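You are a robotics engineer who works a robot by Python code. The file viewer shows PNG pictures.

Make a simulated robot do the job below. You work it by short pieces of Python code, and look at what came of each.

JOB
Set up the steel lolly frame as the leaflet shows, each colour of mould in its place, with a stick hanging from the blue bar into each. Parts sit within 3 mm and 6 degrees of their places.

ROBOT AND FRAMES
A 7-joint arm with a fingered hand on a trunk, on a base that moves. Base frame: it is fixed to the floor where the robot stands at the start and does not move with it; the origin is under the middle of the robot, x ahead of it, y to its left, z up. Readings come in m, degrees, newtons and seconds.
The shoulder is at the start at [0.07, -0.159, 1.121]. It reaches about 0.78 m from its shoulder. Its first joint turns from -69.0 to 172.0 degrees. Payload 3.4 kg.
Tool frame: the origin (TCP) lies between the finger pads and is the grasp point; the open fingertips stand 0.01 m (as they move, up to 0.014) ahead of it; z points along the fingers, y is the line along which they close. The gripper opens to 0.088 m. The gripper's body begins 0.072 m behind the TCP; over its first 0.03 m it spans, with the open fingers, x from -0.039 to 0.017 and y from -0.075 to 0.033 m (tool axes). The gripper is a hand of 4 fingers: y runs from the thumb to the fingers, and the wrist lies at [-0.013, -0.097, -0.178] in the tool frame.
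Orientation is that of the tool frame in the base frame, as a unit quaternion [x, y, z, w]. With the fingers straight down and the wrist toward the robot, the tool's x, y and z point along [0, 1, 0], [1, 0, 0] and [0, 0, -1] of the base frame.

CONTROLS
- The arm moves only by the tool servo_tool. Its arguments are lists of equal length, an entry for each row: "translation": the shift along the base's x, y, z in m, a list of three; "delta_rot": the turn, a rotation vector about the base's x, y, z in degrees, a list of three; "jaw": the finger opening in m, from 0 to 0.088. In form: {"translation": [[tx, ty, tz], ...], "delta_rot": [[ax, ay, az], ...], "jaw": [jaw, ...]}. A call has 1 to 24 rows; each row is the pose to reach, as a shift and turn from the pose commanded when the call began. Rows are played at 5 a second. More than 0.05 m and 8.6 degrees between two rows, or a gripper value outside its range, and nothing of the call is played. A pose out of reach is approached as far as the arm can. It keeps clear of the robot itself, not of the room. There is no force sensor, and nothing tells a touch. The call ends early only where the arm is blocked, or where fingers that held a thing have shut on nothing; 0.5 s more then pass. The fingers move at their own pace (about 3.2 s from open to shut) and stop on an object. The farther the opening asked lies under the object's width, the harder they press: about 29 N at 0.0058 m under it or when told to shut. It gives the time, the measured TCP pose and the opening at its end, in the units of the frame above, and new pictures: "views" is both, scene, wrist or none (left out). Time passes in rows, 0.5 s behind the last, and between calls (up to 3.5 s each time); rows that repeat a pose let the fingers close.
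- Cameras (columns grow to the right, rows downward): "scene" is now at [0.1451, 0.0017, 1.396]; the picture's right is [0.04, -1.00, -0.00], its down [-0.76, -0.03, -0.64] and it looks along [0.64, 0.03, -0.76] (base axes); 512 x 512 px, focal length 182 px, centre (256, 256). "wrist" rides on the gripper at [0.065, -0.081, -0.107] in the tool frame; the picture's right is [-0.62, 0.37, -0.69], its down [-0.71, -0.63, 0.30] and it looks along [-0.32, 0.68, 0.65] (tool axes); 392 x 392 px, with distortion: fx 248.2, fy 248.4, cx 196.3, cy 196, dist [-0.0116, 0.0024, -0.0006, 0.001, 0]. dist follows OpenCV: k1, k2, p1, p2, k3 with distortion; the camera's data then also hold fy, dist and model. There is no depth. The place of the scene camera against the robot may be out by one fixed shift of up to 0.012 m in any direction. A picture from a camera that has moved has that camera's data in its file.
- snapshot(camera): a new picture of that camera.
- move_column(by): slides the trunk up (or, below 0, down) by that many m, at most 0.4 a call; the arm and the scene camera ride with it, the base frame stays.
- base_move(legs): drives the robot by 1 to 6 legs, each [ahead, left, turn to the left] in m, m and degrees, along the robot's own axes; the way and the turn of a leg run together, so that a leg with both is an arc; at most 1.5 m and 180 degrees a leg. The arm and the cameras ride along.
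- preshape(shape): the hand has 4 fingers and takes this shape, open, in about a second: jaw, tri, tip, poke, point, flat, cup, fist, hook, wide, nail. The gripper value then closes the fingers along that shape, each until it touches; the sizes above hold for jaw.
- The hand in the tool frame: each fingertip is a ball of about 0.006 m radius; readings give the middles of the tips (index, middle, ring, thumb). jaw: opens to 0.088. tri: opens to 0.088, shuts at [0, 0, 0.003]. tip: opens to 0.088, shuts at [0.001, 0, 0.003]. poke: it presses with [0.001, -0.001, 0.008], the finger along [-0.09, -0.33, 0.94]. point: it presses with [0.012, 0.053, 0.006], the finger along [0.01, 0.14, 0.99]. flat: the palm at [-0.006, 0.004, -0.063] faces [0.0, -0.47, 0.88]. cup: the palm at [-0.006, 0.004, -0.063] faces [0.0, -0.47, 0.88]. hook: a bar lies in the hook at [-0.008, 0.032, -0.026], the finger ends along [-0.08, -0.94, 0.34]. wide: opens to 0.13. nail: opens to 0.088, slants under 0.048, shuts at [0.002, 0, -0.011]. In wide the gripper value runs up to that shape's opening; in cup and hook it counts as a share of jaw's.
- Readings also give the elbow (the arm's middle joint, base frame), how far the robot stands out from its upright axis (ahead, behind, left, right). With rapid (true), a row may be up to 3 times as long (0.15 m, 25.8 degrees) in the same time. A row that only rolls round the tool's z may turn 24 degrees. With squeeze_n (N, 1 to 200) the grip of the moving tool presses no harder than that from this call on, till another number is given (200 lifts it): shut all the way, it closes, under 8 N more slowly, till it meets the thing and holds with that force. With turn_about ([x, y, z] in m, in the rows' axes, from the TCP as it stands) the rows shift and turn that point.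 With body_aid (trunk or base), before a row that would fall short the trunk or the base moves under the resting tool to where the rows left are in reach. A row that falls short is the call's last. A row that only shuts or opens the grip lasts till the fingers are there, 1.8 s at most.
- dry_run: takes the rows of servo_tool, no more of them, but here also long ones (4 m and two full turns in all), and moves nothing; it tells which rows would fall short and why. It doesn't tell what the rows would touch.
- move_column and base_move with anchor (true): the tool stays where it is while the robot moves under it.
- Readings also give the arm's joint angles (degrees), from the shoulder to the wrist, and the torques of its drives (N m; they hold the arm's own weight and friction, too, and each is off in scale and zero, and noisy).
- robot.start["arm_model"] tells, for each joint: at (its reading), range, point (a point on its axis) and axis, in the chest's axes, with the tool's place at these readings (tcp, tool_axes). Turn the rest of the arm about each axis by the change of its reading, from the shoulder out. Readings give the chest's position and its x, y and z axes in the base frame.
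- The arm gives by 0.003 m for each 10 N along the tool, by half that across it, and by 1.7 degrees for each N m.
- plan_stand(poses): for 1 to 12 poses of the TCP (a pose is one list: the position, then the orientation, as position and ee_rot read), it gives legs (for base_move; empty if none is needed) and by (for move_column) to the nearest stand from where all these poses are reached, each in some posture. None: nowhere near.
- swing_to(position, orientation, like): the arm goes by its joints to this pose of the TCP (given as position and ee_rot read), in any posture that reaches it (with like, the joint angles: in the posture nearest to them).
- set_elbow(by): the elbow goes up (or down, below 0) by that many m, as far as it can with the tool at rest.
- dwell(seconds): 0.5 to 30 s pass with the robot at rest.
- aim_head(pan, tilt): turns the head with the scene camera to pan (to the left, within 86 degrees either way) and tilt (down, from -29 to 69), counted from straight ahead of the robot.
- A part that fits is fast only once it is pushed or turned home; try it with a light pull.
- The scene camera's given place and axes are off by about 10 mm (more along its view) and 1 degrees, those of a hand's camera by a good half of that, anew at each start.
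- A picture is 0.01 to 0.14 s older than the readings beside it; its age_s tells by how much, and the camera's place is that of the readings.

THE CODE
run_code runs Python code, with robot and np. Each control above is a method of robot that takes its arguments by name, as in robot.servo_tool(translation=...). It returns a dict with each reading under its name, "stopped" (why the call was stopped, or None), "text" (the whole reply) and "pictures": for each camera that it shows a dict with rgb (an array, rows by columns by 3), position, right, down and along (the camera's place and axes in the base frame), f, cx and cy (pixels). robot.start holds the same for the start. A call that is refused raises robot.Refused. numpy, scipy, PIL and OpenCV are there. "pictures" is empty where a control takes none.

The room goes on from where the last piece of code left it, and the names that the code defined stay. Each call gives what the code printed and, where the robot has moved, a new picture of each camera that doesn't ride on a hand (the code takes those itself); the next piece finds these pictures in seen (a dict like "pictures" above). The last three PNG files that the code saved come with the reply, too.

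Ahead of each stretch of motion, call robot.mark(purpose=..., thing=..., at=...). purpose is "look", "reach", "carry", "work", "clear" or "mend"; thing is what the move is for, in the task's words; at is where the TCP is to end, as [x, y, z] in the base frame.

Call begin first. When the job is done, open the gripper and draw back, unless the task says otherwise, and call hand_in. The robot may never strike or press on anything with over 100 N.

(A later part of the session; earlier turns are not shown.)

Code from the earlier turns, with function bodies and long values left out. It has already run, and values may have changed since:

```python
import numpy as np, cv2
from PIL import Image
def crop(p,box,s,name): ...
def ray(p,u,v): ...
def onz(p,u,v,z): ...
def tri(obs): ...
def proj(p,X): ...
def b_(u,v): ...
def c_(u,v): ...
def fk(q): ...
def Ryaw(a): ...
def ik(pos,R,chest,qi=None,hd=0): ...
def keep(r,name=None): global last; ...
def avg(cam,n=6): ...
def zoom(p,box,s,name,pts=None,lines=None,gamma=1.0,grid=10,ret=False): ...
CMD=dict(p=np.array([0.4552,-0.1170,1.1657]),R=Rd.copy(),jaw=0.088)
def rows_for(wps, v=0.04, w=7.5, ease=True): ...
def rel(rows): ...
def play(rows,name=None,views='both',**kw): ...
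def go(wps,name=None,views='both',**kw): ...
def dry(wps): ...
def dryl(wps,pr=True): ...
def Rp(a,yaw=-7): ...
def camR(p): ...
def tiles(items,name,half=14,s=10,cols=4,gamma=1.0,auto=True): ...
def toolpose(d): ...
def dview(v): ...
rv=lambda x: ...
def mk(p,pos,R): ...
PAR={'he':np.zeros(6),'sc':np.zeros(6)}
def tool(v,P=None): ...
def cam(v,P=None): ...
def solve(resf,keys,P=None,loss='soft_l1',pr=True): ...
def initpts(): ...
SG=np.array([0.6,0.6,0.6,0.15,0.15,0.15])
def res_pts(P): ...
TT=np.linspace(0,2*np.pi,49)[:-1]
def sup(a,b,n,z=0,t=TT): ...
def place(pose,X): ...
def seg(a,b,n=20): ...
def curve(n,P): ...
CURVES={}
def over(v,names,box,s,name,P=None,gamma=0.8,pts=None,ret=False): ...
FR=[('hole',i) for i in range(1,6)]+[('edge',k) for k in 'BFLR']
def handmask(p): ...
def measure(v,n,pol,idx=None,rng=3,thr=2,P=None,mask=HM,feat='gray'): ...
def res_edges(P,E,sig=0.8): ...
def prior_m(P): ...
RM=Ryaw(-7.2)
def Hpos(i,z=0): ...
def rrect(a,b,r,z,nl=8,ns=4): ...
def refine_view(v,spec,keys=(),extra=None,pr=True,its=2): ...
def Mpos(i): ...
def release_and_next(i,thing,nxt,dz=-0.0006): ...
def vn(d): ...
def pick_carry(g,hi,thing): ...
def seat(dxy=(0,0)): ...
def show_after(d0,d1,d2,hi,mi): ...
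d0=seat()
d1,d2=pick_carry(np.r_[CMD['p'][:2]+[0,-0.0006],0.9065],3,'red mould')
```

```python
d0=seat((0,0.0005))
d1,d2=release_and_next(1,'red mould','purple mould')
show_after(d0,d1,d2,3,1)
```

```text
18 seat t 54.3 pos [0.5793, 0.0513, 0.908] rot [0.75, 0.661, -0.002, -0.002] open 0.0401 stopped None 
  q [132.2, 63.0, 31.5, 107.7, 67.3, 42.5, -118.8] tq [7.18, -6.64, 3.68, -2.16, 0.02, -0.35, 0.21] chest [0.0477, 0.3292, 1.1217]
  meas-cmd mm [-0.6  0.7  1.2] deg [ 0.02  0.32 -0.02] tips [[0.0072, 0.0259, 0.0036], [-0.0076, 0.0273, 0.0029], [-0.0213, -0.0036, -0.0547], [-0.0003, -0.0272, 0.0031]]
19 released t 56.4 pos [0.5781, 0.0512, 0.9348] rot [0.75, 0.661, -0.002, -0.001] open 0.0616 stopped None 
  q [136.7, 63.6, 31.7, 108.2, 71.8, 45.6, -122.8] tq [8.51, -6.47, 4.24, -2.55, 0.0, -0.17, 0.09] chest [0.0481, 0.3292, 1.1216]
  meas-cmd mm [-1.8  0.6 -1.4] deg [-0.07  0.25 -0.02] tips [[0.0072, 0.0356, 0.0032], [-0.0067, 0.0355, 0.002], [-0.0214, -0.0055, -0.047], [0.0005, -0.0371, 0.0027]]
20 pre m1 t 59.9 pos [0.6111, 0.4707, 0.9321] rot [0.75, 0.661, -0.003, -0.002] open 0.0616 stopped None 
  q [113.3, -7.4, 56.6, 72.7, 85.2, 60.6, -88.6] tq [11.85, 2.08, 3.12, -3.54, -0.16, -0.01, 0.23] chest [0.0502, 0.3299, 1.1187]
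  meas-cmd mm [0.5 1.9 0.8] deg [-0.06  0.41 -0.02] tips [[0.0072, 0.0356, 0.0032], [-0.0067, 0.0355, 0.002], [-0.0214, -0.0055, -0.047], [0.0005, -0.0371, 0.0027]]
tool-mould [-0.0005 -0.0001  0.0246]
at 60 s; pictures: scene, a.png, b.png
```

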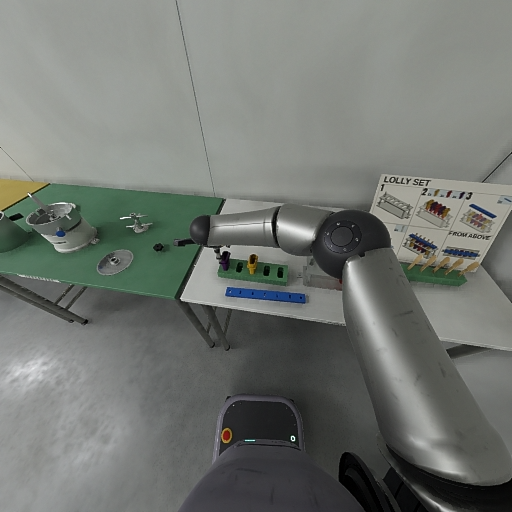

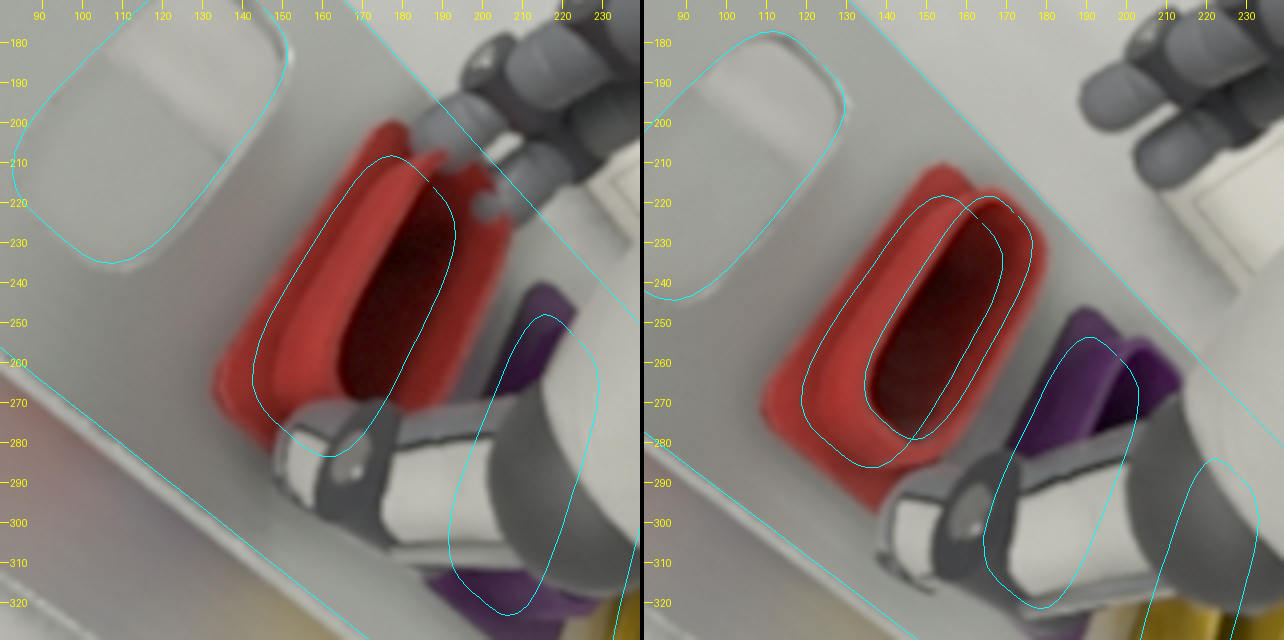

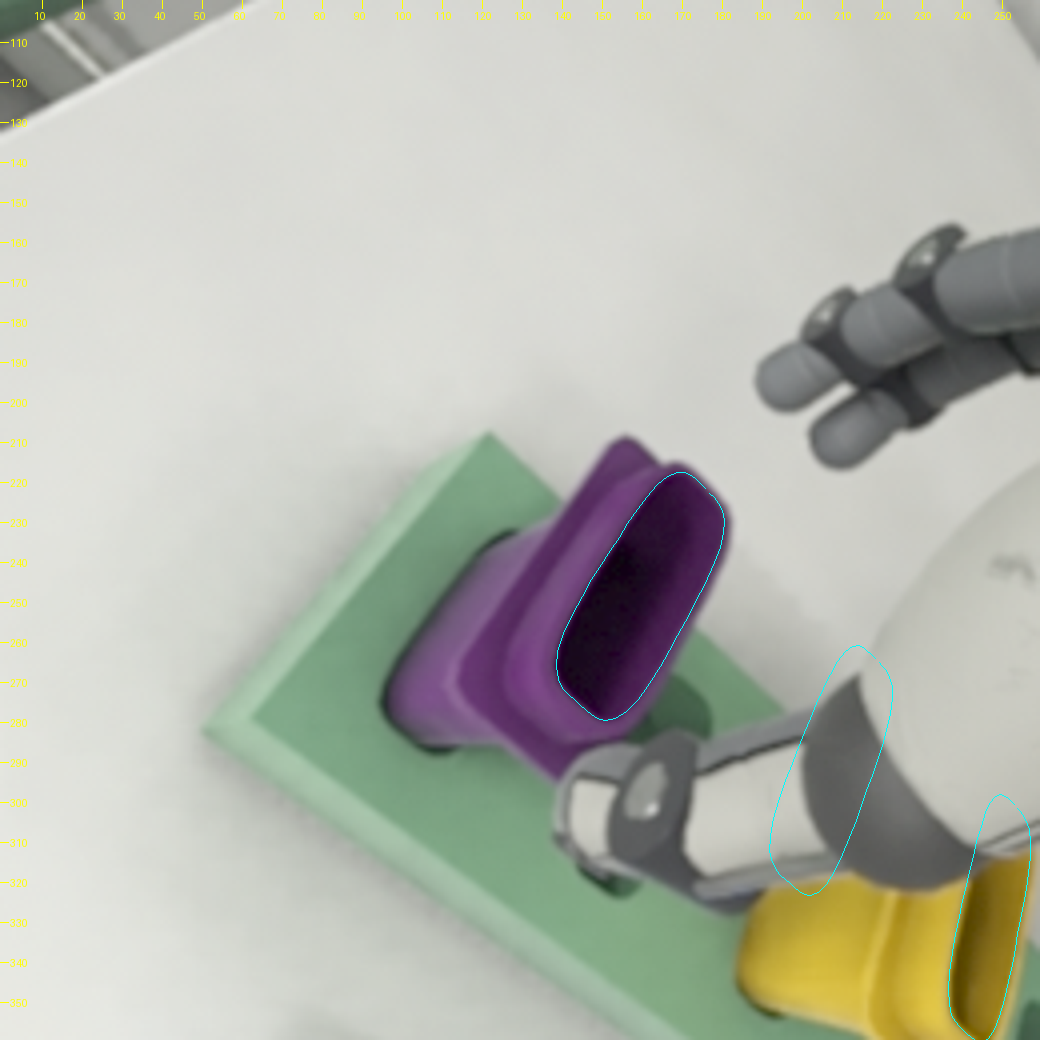

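```python
d1,d2=pick_carry(np.r_[CMD['p'][:2]+[0.0002,0],0.9065],2,'purple mould')
```

```text
21 grip t 62.5 pos [0.6108, 0.4711, 0.9083] rot [0.75, 0.661, -0.003, -0.002] open 0.0405 stopped None 
  q [110.9, -8.3, 54.7, 72.5, 83.0, 58.9, -86.3] tq [11.72, 1.46, 3.07, -3.66, -0.16, 0.03, 0.17] chest [0.0502, 0.3299, 1.1187]
  meas-cmd mm [0.  2.3 1.8] deg [-0.06  0.41 -0.02] tips [[0.0072, 0.0259, 0.0032], [-0.0071, 0.0268, 0.0026], [-0.0219, -0.0062, -0.0509], [-0.0001, -0.0273, 0.0033]]
22 above H2 t 67.4 pos [0.5839, 0.0942, 0.983] rot [0.75, 0.661, -0.002, -0.002] open 0.0395 stopped None 
  q [135.5, 60.1, 42.2, 109.4, 76.1, 54.4, -121.1] tq [8.12, -6.29, 4.28, -2.88, -0.06, -0.31, 0.1] chest [0.0503, 0.3292, 1.1191]
  meas-cmd mm [-1.2  2.3  1.9] deg [ 0.02  0.32 -0.02] tips [[0.0072, 0.0259, 0.0032], [-0.0067, 0.0257, 0.004], [-0.0217, -0.0037, -0.0554], [-0.0001, -0.0273, 0.0033]]
rms 0.37128249172064254
[9, 14]
dw22 [-0.19  0.44  0.12  0.04  0.01  0.01] [0.31 0.28 0.5  0.14 0.14 0.14]
tool-hole [-1.3522  0.2675 88.004 ]
at 67 s; pictures: scene, a.png
```

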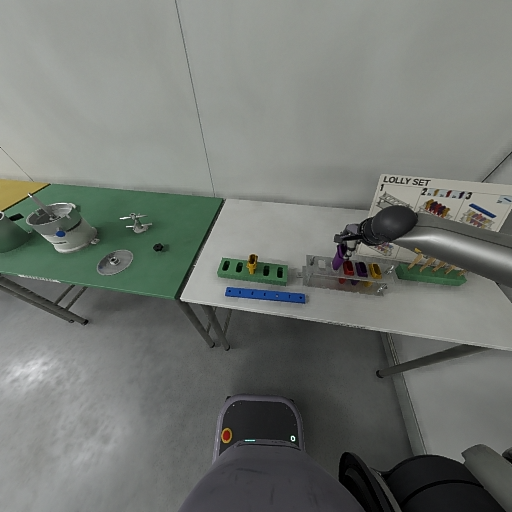

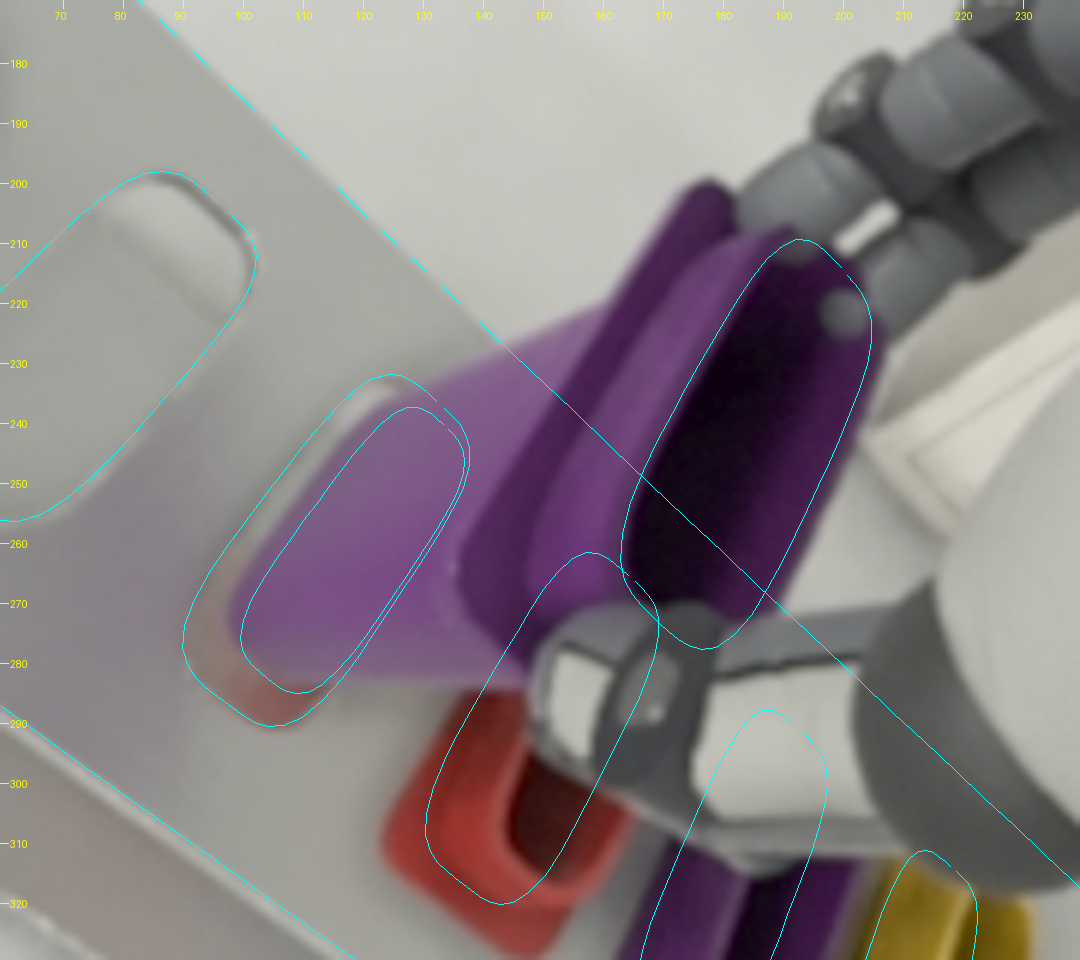

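```python
def seat(dxy=(0,0),entry=(0,0)):
    p0=CMD['p'][:2]+dxy;pe=p0+entry
    d=go([([pe[0],pe[1],0.977],RM,None,0.01),([pe[0],pe[1],0.962],RM,None,0.01),([p0[0],p0[1],0.915],RM,None,0.016),([p0[0],p0[1],0.9068],RM,None,0.005)],'seat')
    e=d['pos']-CMD['p'];assert abs(e).max()<0.004 and not d['r']['stopped']
    return d
d0=seat((0.0008,-0.0002),(0,-0.0015))
d1,d2=release_and_next(3,'purple mould','yellow mould')
show_after(d0,d1,d2,2,3)
```

```text
23 seat t 69.7 pos [0.5853, 0.0939, 0.9081] rot [0.75, 0.661, -0.002, -0.002] open 0.0394 stopped None 
  q [125.4, 59.4, 40.2, 109.4, 64.1, 47.2, -111.9] tq [8.11, -4.45, 3.76, -1.82, 0.03, -0.09, 0.13] chest [0.0504, 0.3292, 1.1192]
  meas-cmd mm [-0.6  2.2  1.3] deg [ 0.02  0.32 -0.02] tips [[0.0072, 0.0259, 0.0032], [-0.0067, 0.0257, 0.004], [-0.0213, -0.0025, -0.0553], [-0.0001, -0.0273, 0.0033]]
24 released t 71.9 pos [0.5865, 0.0944, 0.9371] rot [0.75, 0.661, -0.002, -0.002] open 0.0608 stopped None 
  q [129.5, 59.7, 40.9, 109.5, 69.1, 49.9, -115.8] tq [9.14, -5.76, 4.35, -2.54, -0.06, -0.11, 0.12] chest [0.0504, 0.3291, 1.1192]
  meas-cmd mm [0.6 2.7 0.9] deg [ 0.02  0.32 -0.02] tips [[0.0086, 0.0347, 0.0039], [-0.007, 0.0361, 0.003], [-0.0209, -0.0053, -0.0468], [0.0004, -0.0374, 0.0032]]
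25 pre m3 t 74.8 pos [0.5984, 0.3723, 0.9332] rot [0.75, 0.661, -0.003, -0.002] open 0.0608 stopped None 
  q [116.8, 12.2, 55.9, 94.2, 75.3, 59.8, -84.6] tq [11.77, 0.75, 3.51, -2.91, -0.18, -0.01, 0.17] chest [0.0503, 0.3294, 1.12]
  meas-cmd mm [0.1 2.3 1.9] deg [-0.06  0.41 -0.02] tips [[0.0086, 0.0347, 0.0039], [-0.007, 0.0361, 0.003], [-0.0209, -0.0053, -0.0468], [0.0004, -0.0374, 0.0032]]
tool-mould [-0.0004 -0.0002  0.0254]
at 75 s; pictures: scene, a.png, b.png
```

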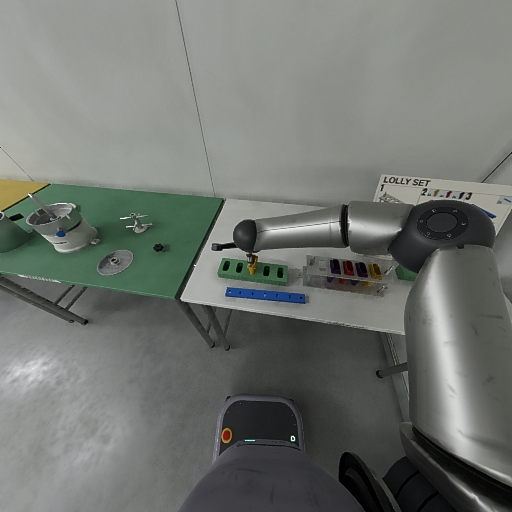

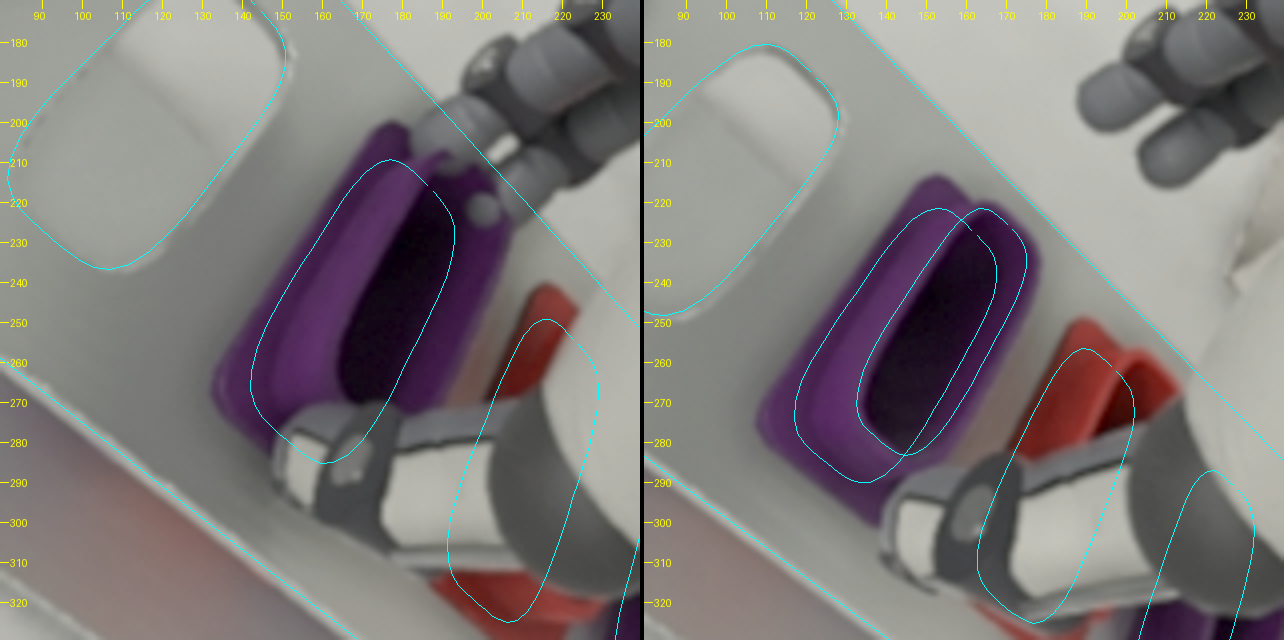

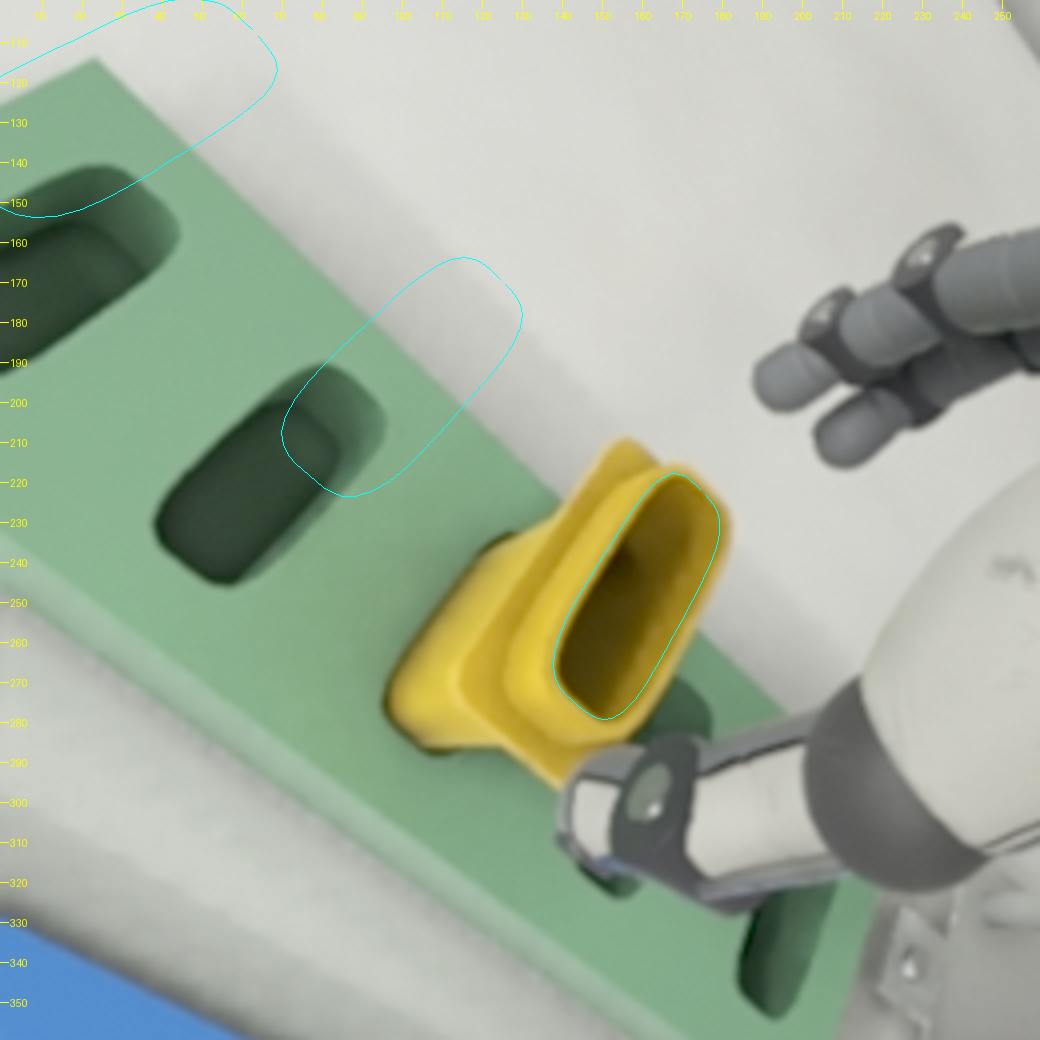

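```python
d1,d2=pick_carry(np.r_[CMD['p'][:2]+[0.0002,-0.0003],0.9065],1,'yellow mould')
zoom(d2['wrist'],(0,120,280,392),4,'b.png',gamma=0.8)
```

```text
26 grip t 77.4 pos [0.5979, 0.3718, 0.9075] rot [0.75, 0.661, -0.003, -0.002] open 0.0405 stopped None 
  q [113.6, 11.8, 55.0, 94.1, 71.5, 59.0, -81.9] tq [11.53, 0.25, 3.57, -3.0, -0.17, 0.06, 0.16] chest [0.05, 0.3305, 1.1212]
  meas-cmd mm [-0.6  2.1  1. ] deg [-0.06  0.41 -0.02] tips [[0.0071, 0.0257, 0.0031], [-0.0082, 0.0261, 0.0038], [-0.0209, -0.0049, -0.0516], [0.0, -0.0272, 0.002]]
27 above H1 t 80.9 pos [0.5906, 0.1351, 0.9828] rot [0.75, 0.661, -0.002, -0.002] open 0.0399 stopped None 
  q [129.6, 55.2, 49.0, 109.5, 74.3, 57.1, -114.6] tq [8.74, -5.18, 4.09, -2.92, -0.19, -0.28, 0.23] chest [0.0501, 0.3296, 1.1202]
  meas-cmd mm [0.4 1.4 1.7] deg [ 0.02  0.32 -0.02] tips [[0.0071, 0.0257, 0.0031], [-0.0082, 0.0261, 0.0038], [-0.0225, -0.0038, -0.0552], [0.0, -0.0272, 0.002]]
rms 0.218586182852477
[4, 4]
dw27 [ 0.12  0.36  0.03  0.03 -0.01  0.01] [0.43 0.34 0.54 0.14 0.14 0.15]
tool-hole [-0.2612 -0.1253 88.2533]
at 81 s; pictures: scene, a.png, b.png
```

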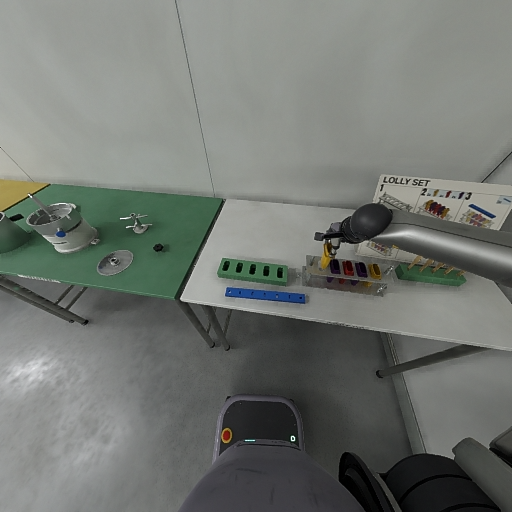

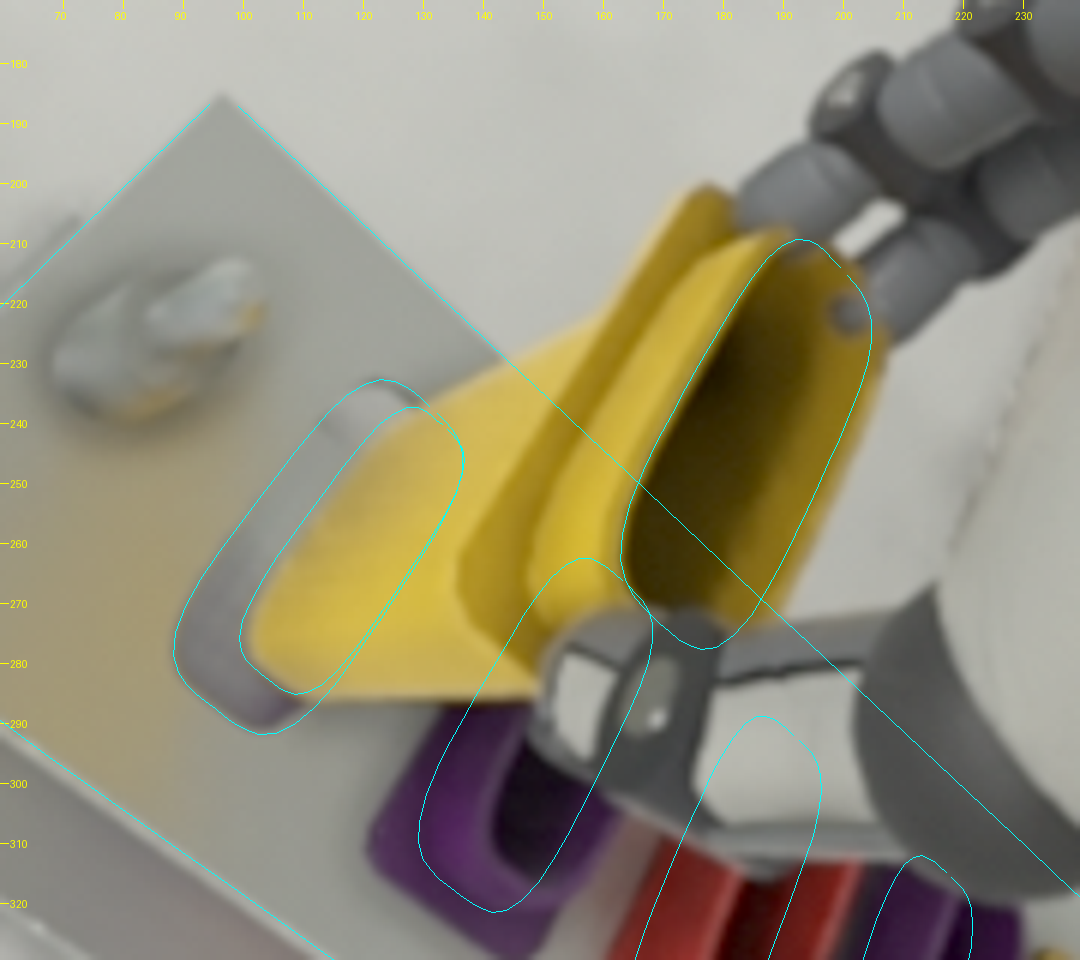

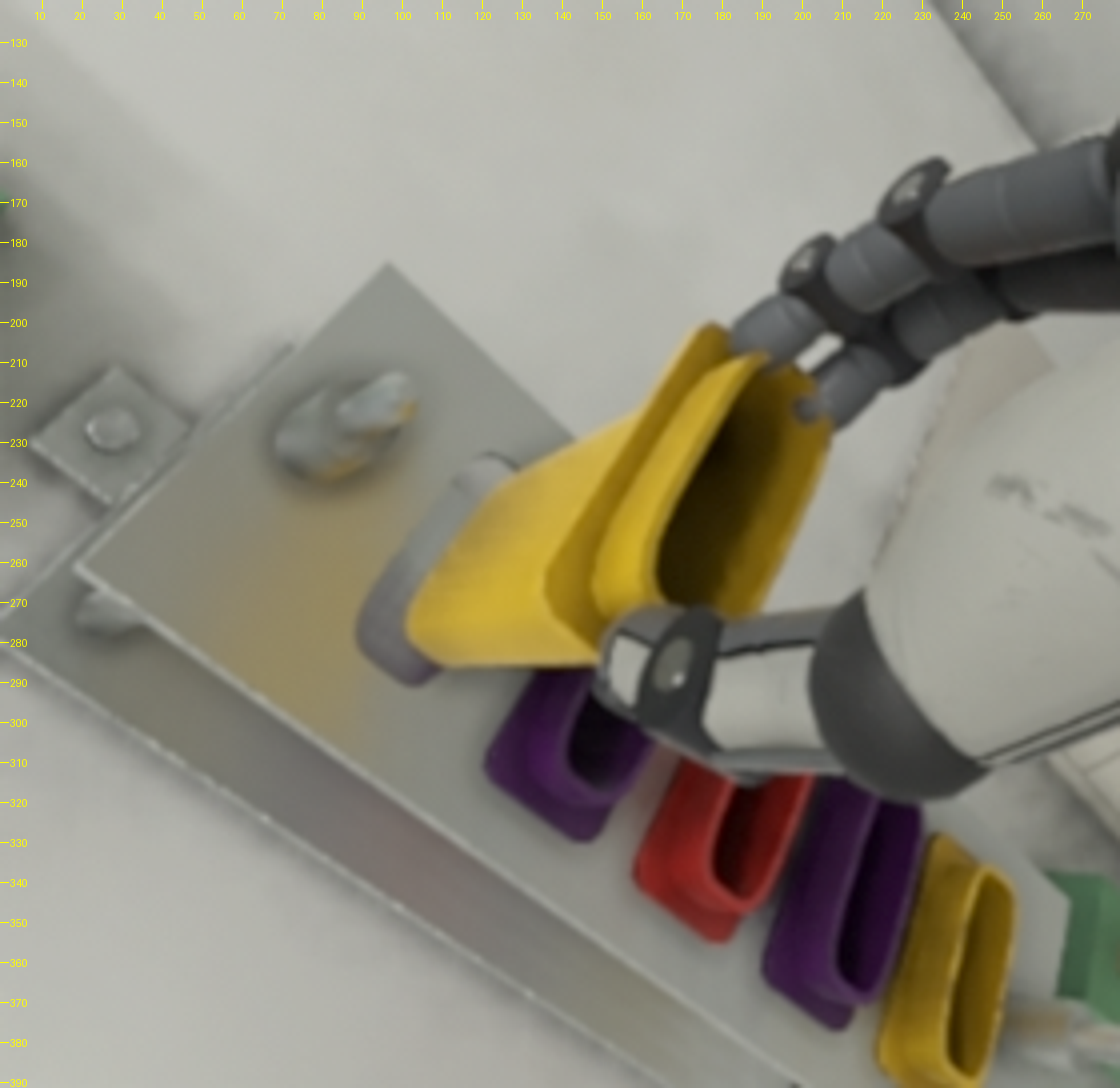

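```python
d0=seat((0.0,0.0003),(0,0.0007))
d1,_=release_and_next(None,'yellow mould',None)
show_after(d0,d1,None,1,3)
p=CMD['p'].copy()
robot.mark(purpose='reach',thing='blue bar',at=[0.508,0.326,0.832])
wp=[(p+[-0.01,0.008,0.028],RM,0.06,0.04),([0.53,0.24,0.955],RM,0.055,0.048),([0.508,0.326,0.90],Ryaw(-3.8),0.052,0.04)]
r=robot.dry_run(**rel(rows_for(wp+[([0.508,0.326,0.83],None,None)])));assert r['text'].startswith('every'),r['text']
d=go(wp,'above bar')
zoom(d['wrist'],(0,90,300,392),4,'b.png',gamma=0.8)
```

```text
28 seat t 83.1 pos [0.5905, 0.1337, 0.9074] rot [0.75, 0.661, -0.002, -0.002] open 0.0399 stopped None 
  q [120.0, 54.2, 46.5, 109.5, 62.2, 50.8, -105.7] tq [8.47, -3.21, 3.59, -1.74, 0.03, -0.06, 0.1] chest [0.0499, 0.3298, 1.1198]
  meas-cmd mm [ 0.3 -0.3  0.6] deg [ 0.02  0.32 -0.02] tips [[0.0071, 0.0257, 0.0031], [-0.0082, 0.0261, 0.0038], [-0.0225, -0.0038, -0.0552], [0.0, -0.0272, 0.002]]
29 released t 85.2 pos [0.5896, 0.1357, 0.9372] rot [0.75, 0.661, -0.002, -0.002] open 0.0611 stopped None 
  q [124.0, 54.8, 47.2, 110.0, 66.9, 53.1, -109.2] tq [9.57, -3.8, 4.29, -2.47, -0.06, -0.05, 0.09] chest [0.05, 0.3297, 1.1197]
  meas-cmd mm [-0.6  1.7  1. ] deg [ 0.02  0.32 -0.02] tips [[0.0082, 0.0361, 0.0052], [-0.0073, 0.0362, 0.0043], [-0.021, -0.0058, -0.0476], [-0.0004, -0.0375, 0.0028]]
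30 above bar t 87.9 pos [0.5085, 0.3277, 0.9011] rot [0.73, 0.683, 0.0, -0.003] open 0.0535 stopped None 
  q [116.5, 26.2, 55.4, 121.2, 59.6, 65.3, -71.6] tq [9.46, -0.27, 3.42, -2.53, -0.22, 0.04, 0.1] chest [0.0494, 0.3296, 1.1192]
  meas-cmd mm [0.5 1.7 1.1] deg [ 0.25  0.23 -0.01] tips [[0.0067, 0.0321, 0.0038], [-0.0067, 0.0326, 0.0023], [-0.021, -0.0058, -0.0476], [0.0001, -0.0329, 0.0032]]
at 88 s; pictures: scene, a.png, b.png
```

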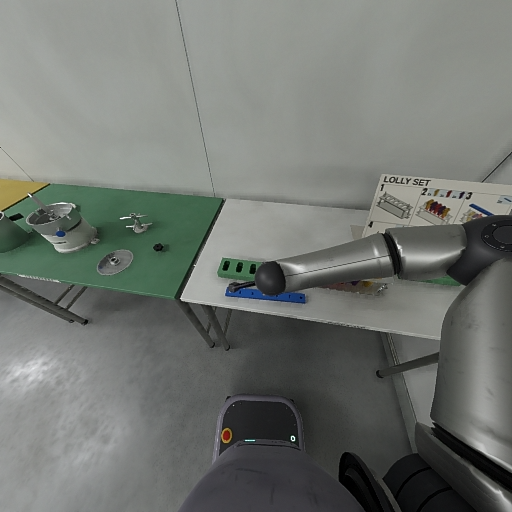

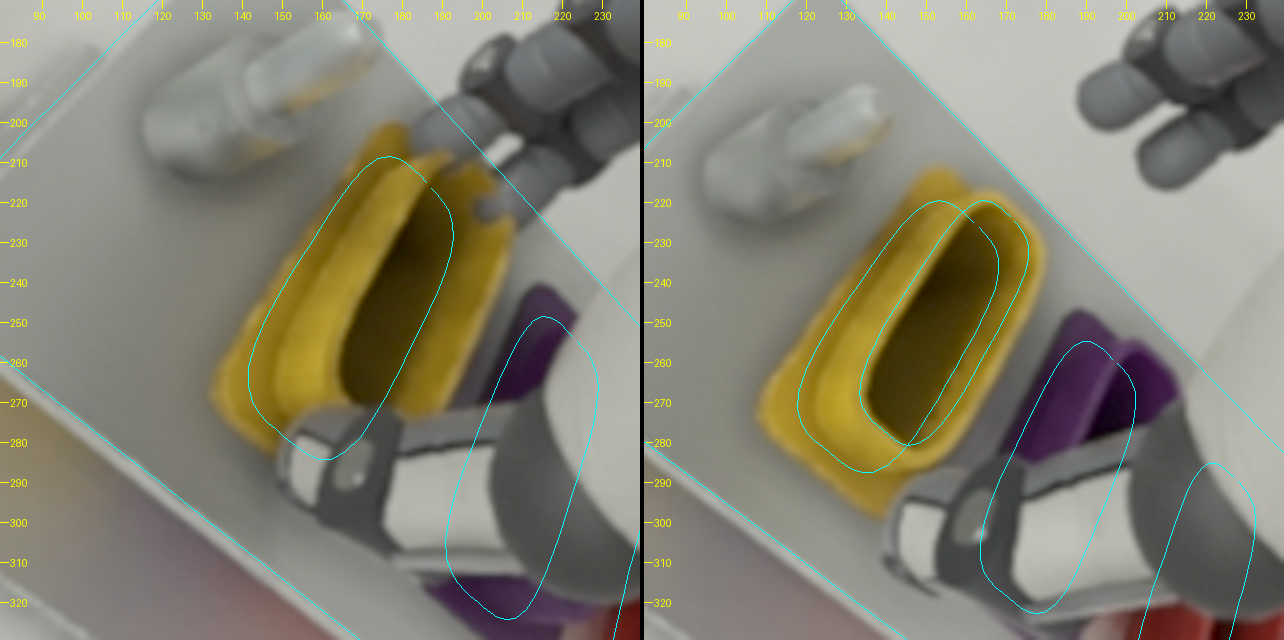

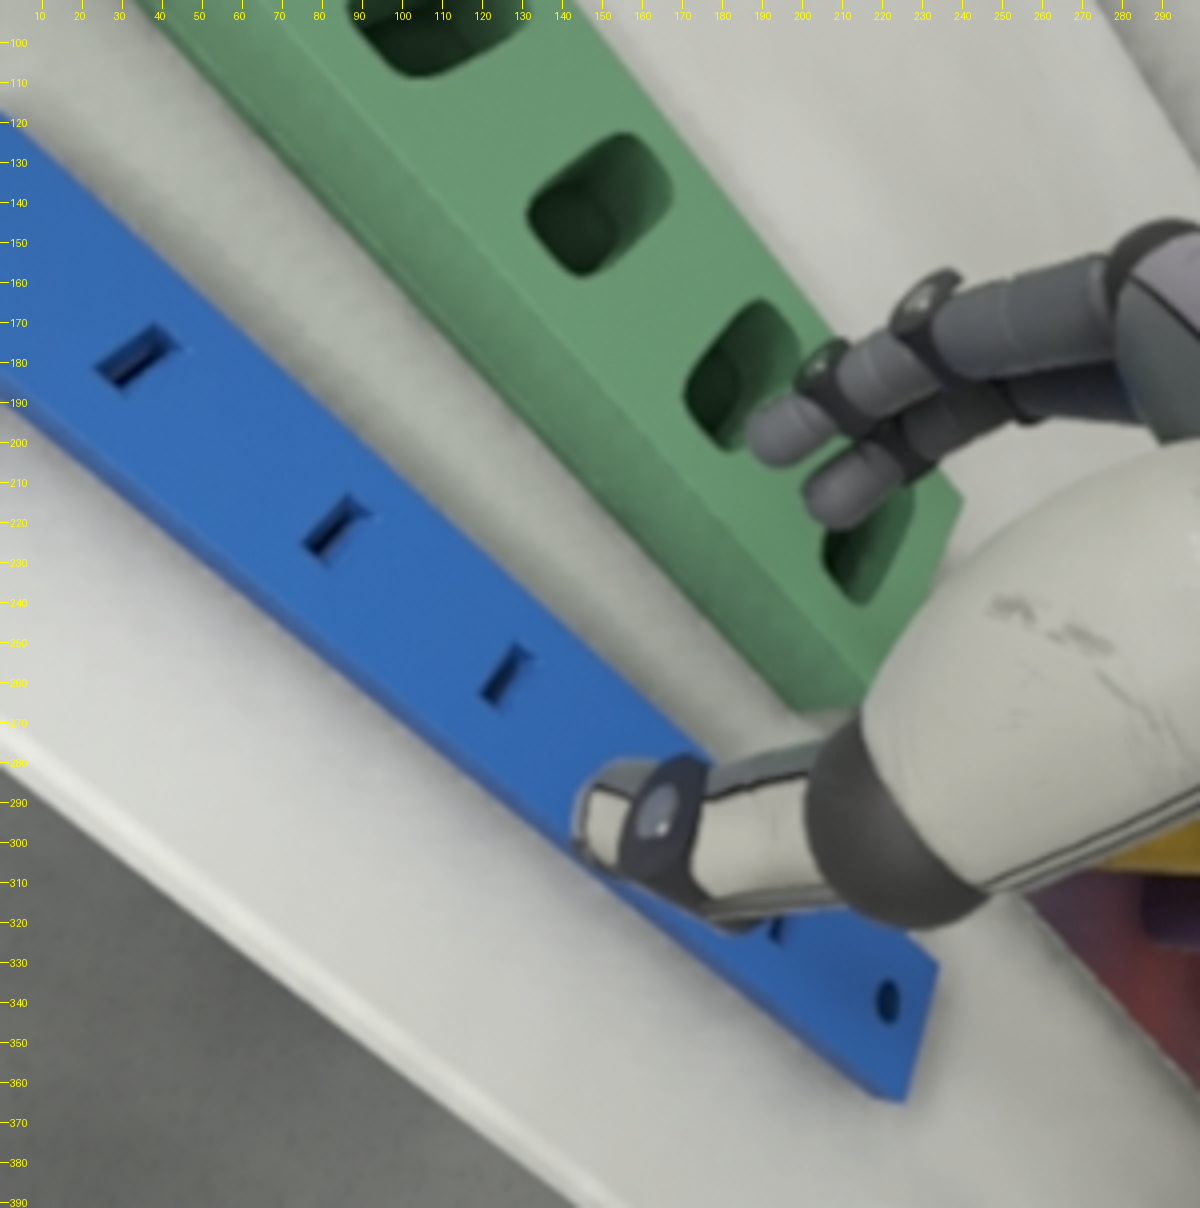

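```python
PAR['B']=np.array([508.,327,831,-3.7,0,0]);PAR['Bd']=np.array([17.,136.5,7,122,4.3]);PAR['slot']=np.array([7.,2.7])
def rect(a,b,z=0,nl=5,ns=2):
    return np.r_[seg([a,-b*.4,z],[a,b*.4,z],ns),[[a,b,z]],seg([a*.7,b,z],[-a*.7,b,z],nl),[[-a,b,z]],seg([-a,b*.4,z],[-a,-b*.4,z],ns),[[-a,-b,z]],seg([-a*.7,-b,z],[a*.7,-b,z],nl),[[a,-b,z]],[[a,-b*.4,z]]]
def cb(n,P):
    a,b,t,hy,hr=P['Bd'];k=n[2]
    X={'B':lambda:seg([a,-b+3,0],[a,b-3,0],40),'F':lambda:seg([-a,b-3,0],[-a,-b+3,0],40),'Fb':lambda:seg([-a,b-3,-t],[-a,-b+3,-t],40),'L':lambda:seg([a-3,b,0],[-a+3,b,0],8),'R':lambda:seg([-a+3,-b,0],[a-3,-b,0],8),
       'hR':lambda:sup(hr,hr,2,t=TT[::3])+[0,-hy,0],'hL':lambda:sup(hr,hr,2,t=TT[::3])+[0,hy,0]}.get(k,lambda:rect(*P['slot'])+[0,(3-k)*P['Fd'][0],0])()
    return place(P[n[1]],X)
CURVES['bar']=cb
def BARC(key): return [('bar',key,k) for k in('B','F','Fb','L','R','hR','hL',1,2,3,4,5)]
def barspec(key,rng=3): return [(('bar',key,'B'),1,dict(feat='gray',thr=5,rng=rng)),(('bar',key,'Fb'),1,dict(feat='gray',thr=5,rng=rng)),(('bar',key,'R'),1,dict(feat='gray',thr=5,rng=rng)),(('bar',key,'hR'),1,dict(feat='b',thr=4,rng=rng)),(('bar',key,'F'),-1,dict(feat='b',thr=3,rng=2))]
vs=['w3','w4','w6','w30','w10','w25']
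for v in vs: PAR.setdefault('d'+v,np.zeros(6))
D0={v:PAR['d'+v].copy() for v in vs}
for it in range(3):
    E=[measure(v,n,pol,**kw) for v in vs for n,pol,kw in barspec('B',4 if it==0 else 2.5)]
    sd=solve(lambda P:np.r_[res_edges(P,E),P['B'][4:]/0.05,np.concatenate([(P['d'+v]-D0[v])/SG for v in vs]),(P['Bd'][1]-136.5)/0.2],['B','Bd']+['d'+v for v in vs])
print([len(e[2]) for e in E])
for k in sd: print(k,PAR[k].round(2),sd[k].round(2))
over('w30',BARC('B'),(0,110,250,380),5,'a.png')
over('w3',BARC('B'),(0,250,160,392),7,'b.png')
```

```text
rms 1.2162500855848126
rms 1.0316327514009564
rms 1.03499046094874
[25, 20, 2, 16, 16, 16, 0, 0, 0, 0, 20, 1, 0, 0, 0, 24, 25, 8, 16, 23, 18, 0, 0, 0, 0, 15, 0, 0, 0, 0]
B [510.25 322.68 825.66  -3.95  -0.02   0.01] [0.31 1.8  1.96 0.11 0.05 0.05]
Bd [ 17.29 136.5    6.76 122.15   4.27] [0.15 0.2  0.51 0.5  0.16]
dw3 [-0.18 -0.62 -1.07 -0.11  0.03  0.68] [0.42 0.75 0.77 0.19 0.13 0.16]
dw4 [ 0.14 -0.16  0.27 -0.01  0.02 -0.18] [0.4  0.6  0.6  0.15 0.14 0.14]
dw6 [ 0.07 -0.   -0.15  0.   -0.04 -0.13] [0.43 0.6  0.61 0.15 0.13 0.14]
dw30 [-0.59  0.97  1.18  0.4  -0.16 -0.04] [0.62 0.8  0.9  0.23 0.18 0.11]
dw10 [ 0.51  0.67 -0.68  0.14  0.04 -0.04] [0.39 0.6  0.6  0.15 0.14 0.13]
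dw25 [ 0.47 -0.03  0.02 -0.   -0.05  0.02] [0.41 0.6  0.6  0.15 0.14 0.13]
at 88 s; pictures: a.png, b.png
```

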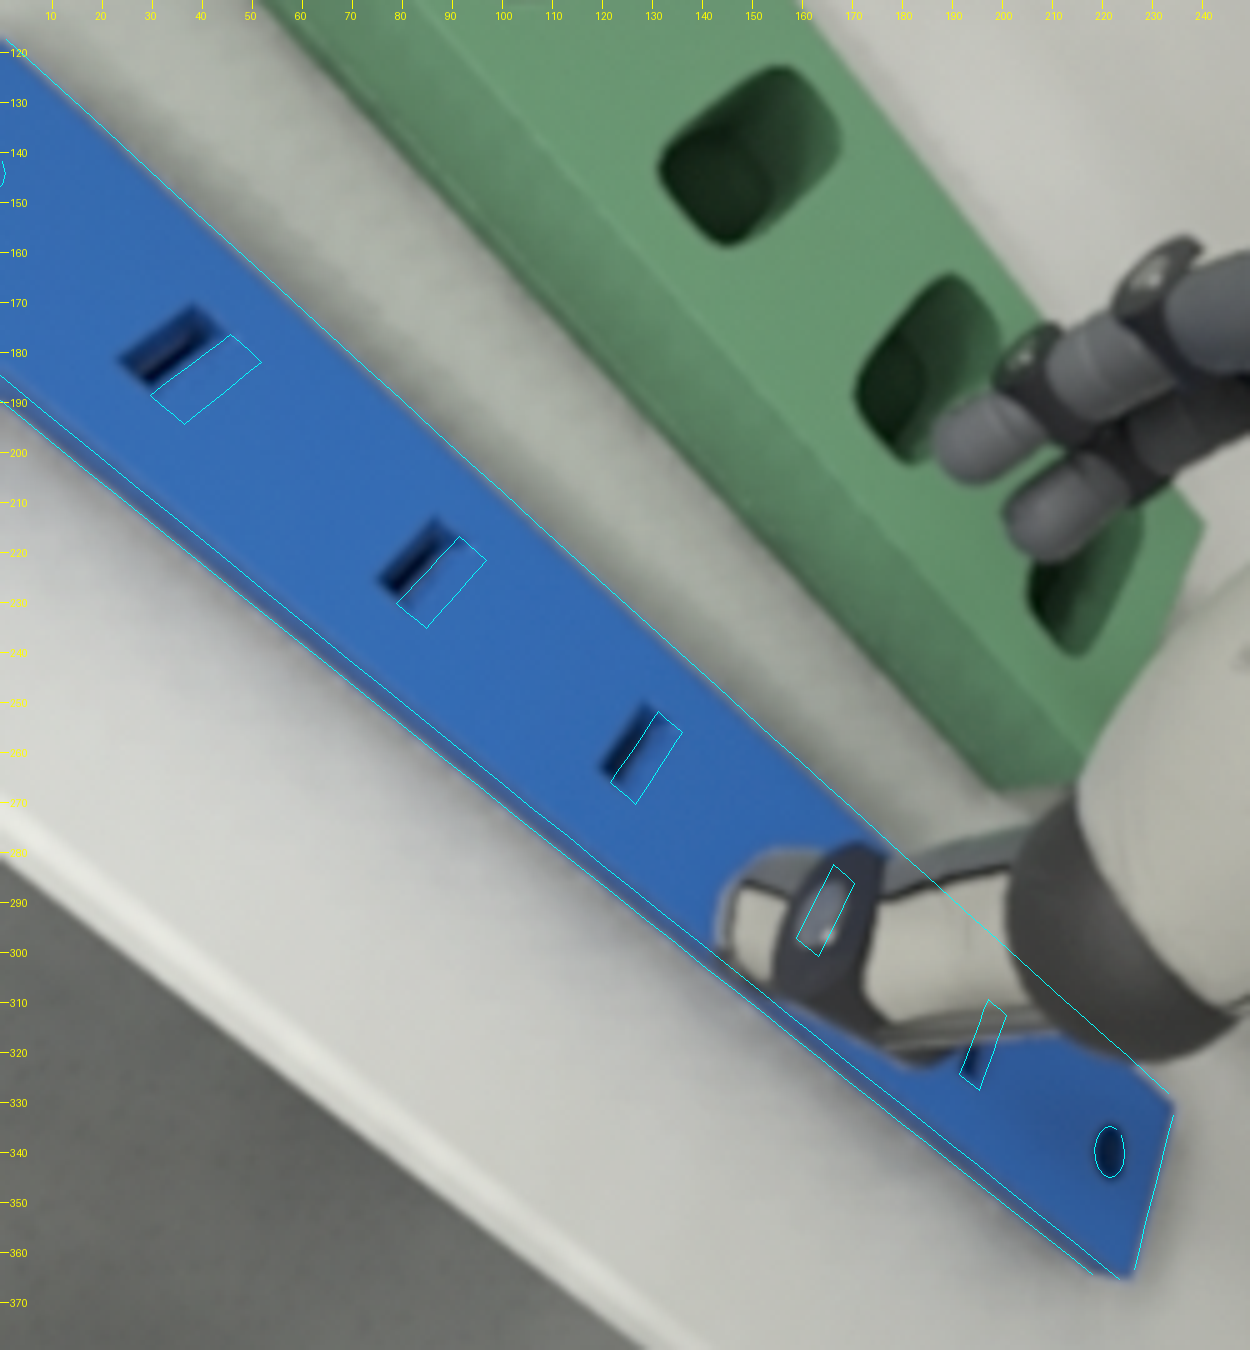

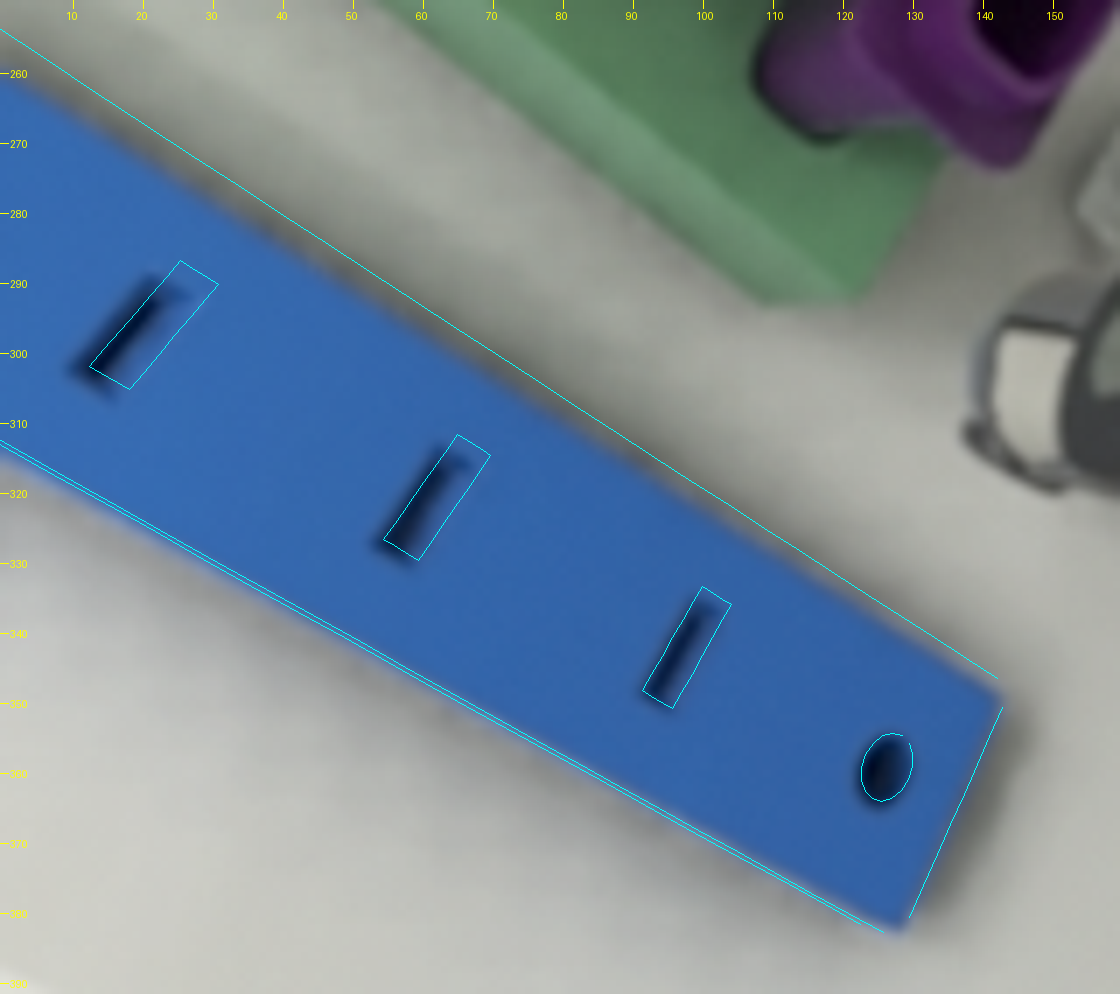

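```python
PAR['B']=np.array([508.,327,830,-3.7,0,0]);PAR['Bd']=np.array([16.,136.5,7,122,4.3]);PAR['slot']=np.array([6.5,2.7])
for v in vs: PAR['d'+v]=D0[v].copy()
def barspec(key,rng=3): return [(('bar',key,'B'),-1,dict(feat='blue',thr=5,rng=rng)),(('bar',key,'Fb'),1,dict(feat='r',thr=5,rng=rng)),(('bar',key,'R'),-1,dict(feat='blue',thr=5,rng=rng)),(('bar',key,'hR'),1,dict(feat='b',thr=4,rng=rng))]+[(('bar',key,i),1,dict(feat='b',thr=4,rng=rng,idx=[0,1,3,4,5,6,7,9,10])) for i in range(1,6)]
for it in range(3):
    E=[measure(v,n,pol,**kw) for v in vs for n,pol,kw in barspec('B',4 if it==0 else 2.5)]
    sd=solve(lambda P:np.r_[res_edges(P,E),P['B'][4:]/0.05,np.concatenate([(P['d'+v]-D0[v])/SG for v in vs]),(P['slot'][1]-2.7)/0.2],['B','Bd','slot']+['d'+v for v in vs])
print([len(e[2]) for e in E])
for k in sd: print(k,PAR[k].round(2),sd[k].round(2))
over('w30',BARC('B'),(0,110,250,380),5,'a.png')
over('w3',BARC('B'),(0,250,160,392),7,'b.png')
zoom(cam('w30'),(10,160,110,240),12,'c.png',gamma=0.7)
```

```text
rms 0.31259844462891906
rms 0.30080560763025904
rms 0.3090655580552257
[24, 20, 8, 16, 0, 0, 9, 9, 9, 14, 0, 0, 0, 0, 0, 7, 0, 0, 18, 1, 0, 0, 0, 0, 9, 7, 0, 26, 23, 8, 16, 9, 9, 9, 0, 0, 17, 0, 0, 0, 0, 0, 0, 9, 4, 13, 0, 0, 0, 0, 5, 0, 0, 0]
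B [508.46 326.79 830.69  -3.82   0.    -0.  ] [0.29 0.4  0.68 0.09 0.05 0.05]
Bd [ 15.95 135.61   8.83 121.67   4.19] [0.09 0.52 0.6  0.47 0.15]
slot [6.37 2.7 ] [0.09 0.2 ]
dw3 [-0.04  0.26  0.14  0.11  0.03  0.14] [0.4  0.42 0.54 0.13 0.13 0.11]
dw4 [-0.14 -0.21  0.24 -0.02  0.05 -0.04] [0.35 0.42 0.58 0.14 0.14 0.13]
dw6 [-0.05 -0.17 -0.05 -0.04 -0.   -0.03] [0.41 0.45 0.57 0.13 0.12 0.12]
dw30 [ 0.22  0.29 -0.13  0.03 -0.02 -0.01] [0.36 0.37 0.51 0.12 0.14 0.1 ]
dw10 [ 0.4   0.13 -0.58  0.09  0.06 -0.06] [0.36 0.42 0.56 0.15 0.14 0.12]
dw25 [ 0.04  0.5  -0.2   0.05 -0.02 -0.03] [0.36 0.46 0.59 0.15 0.14 0.13]
at 88 s; pictures: a.png, b.png, c.png
```

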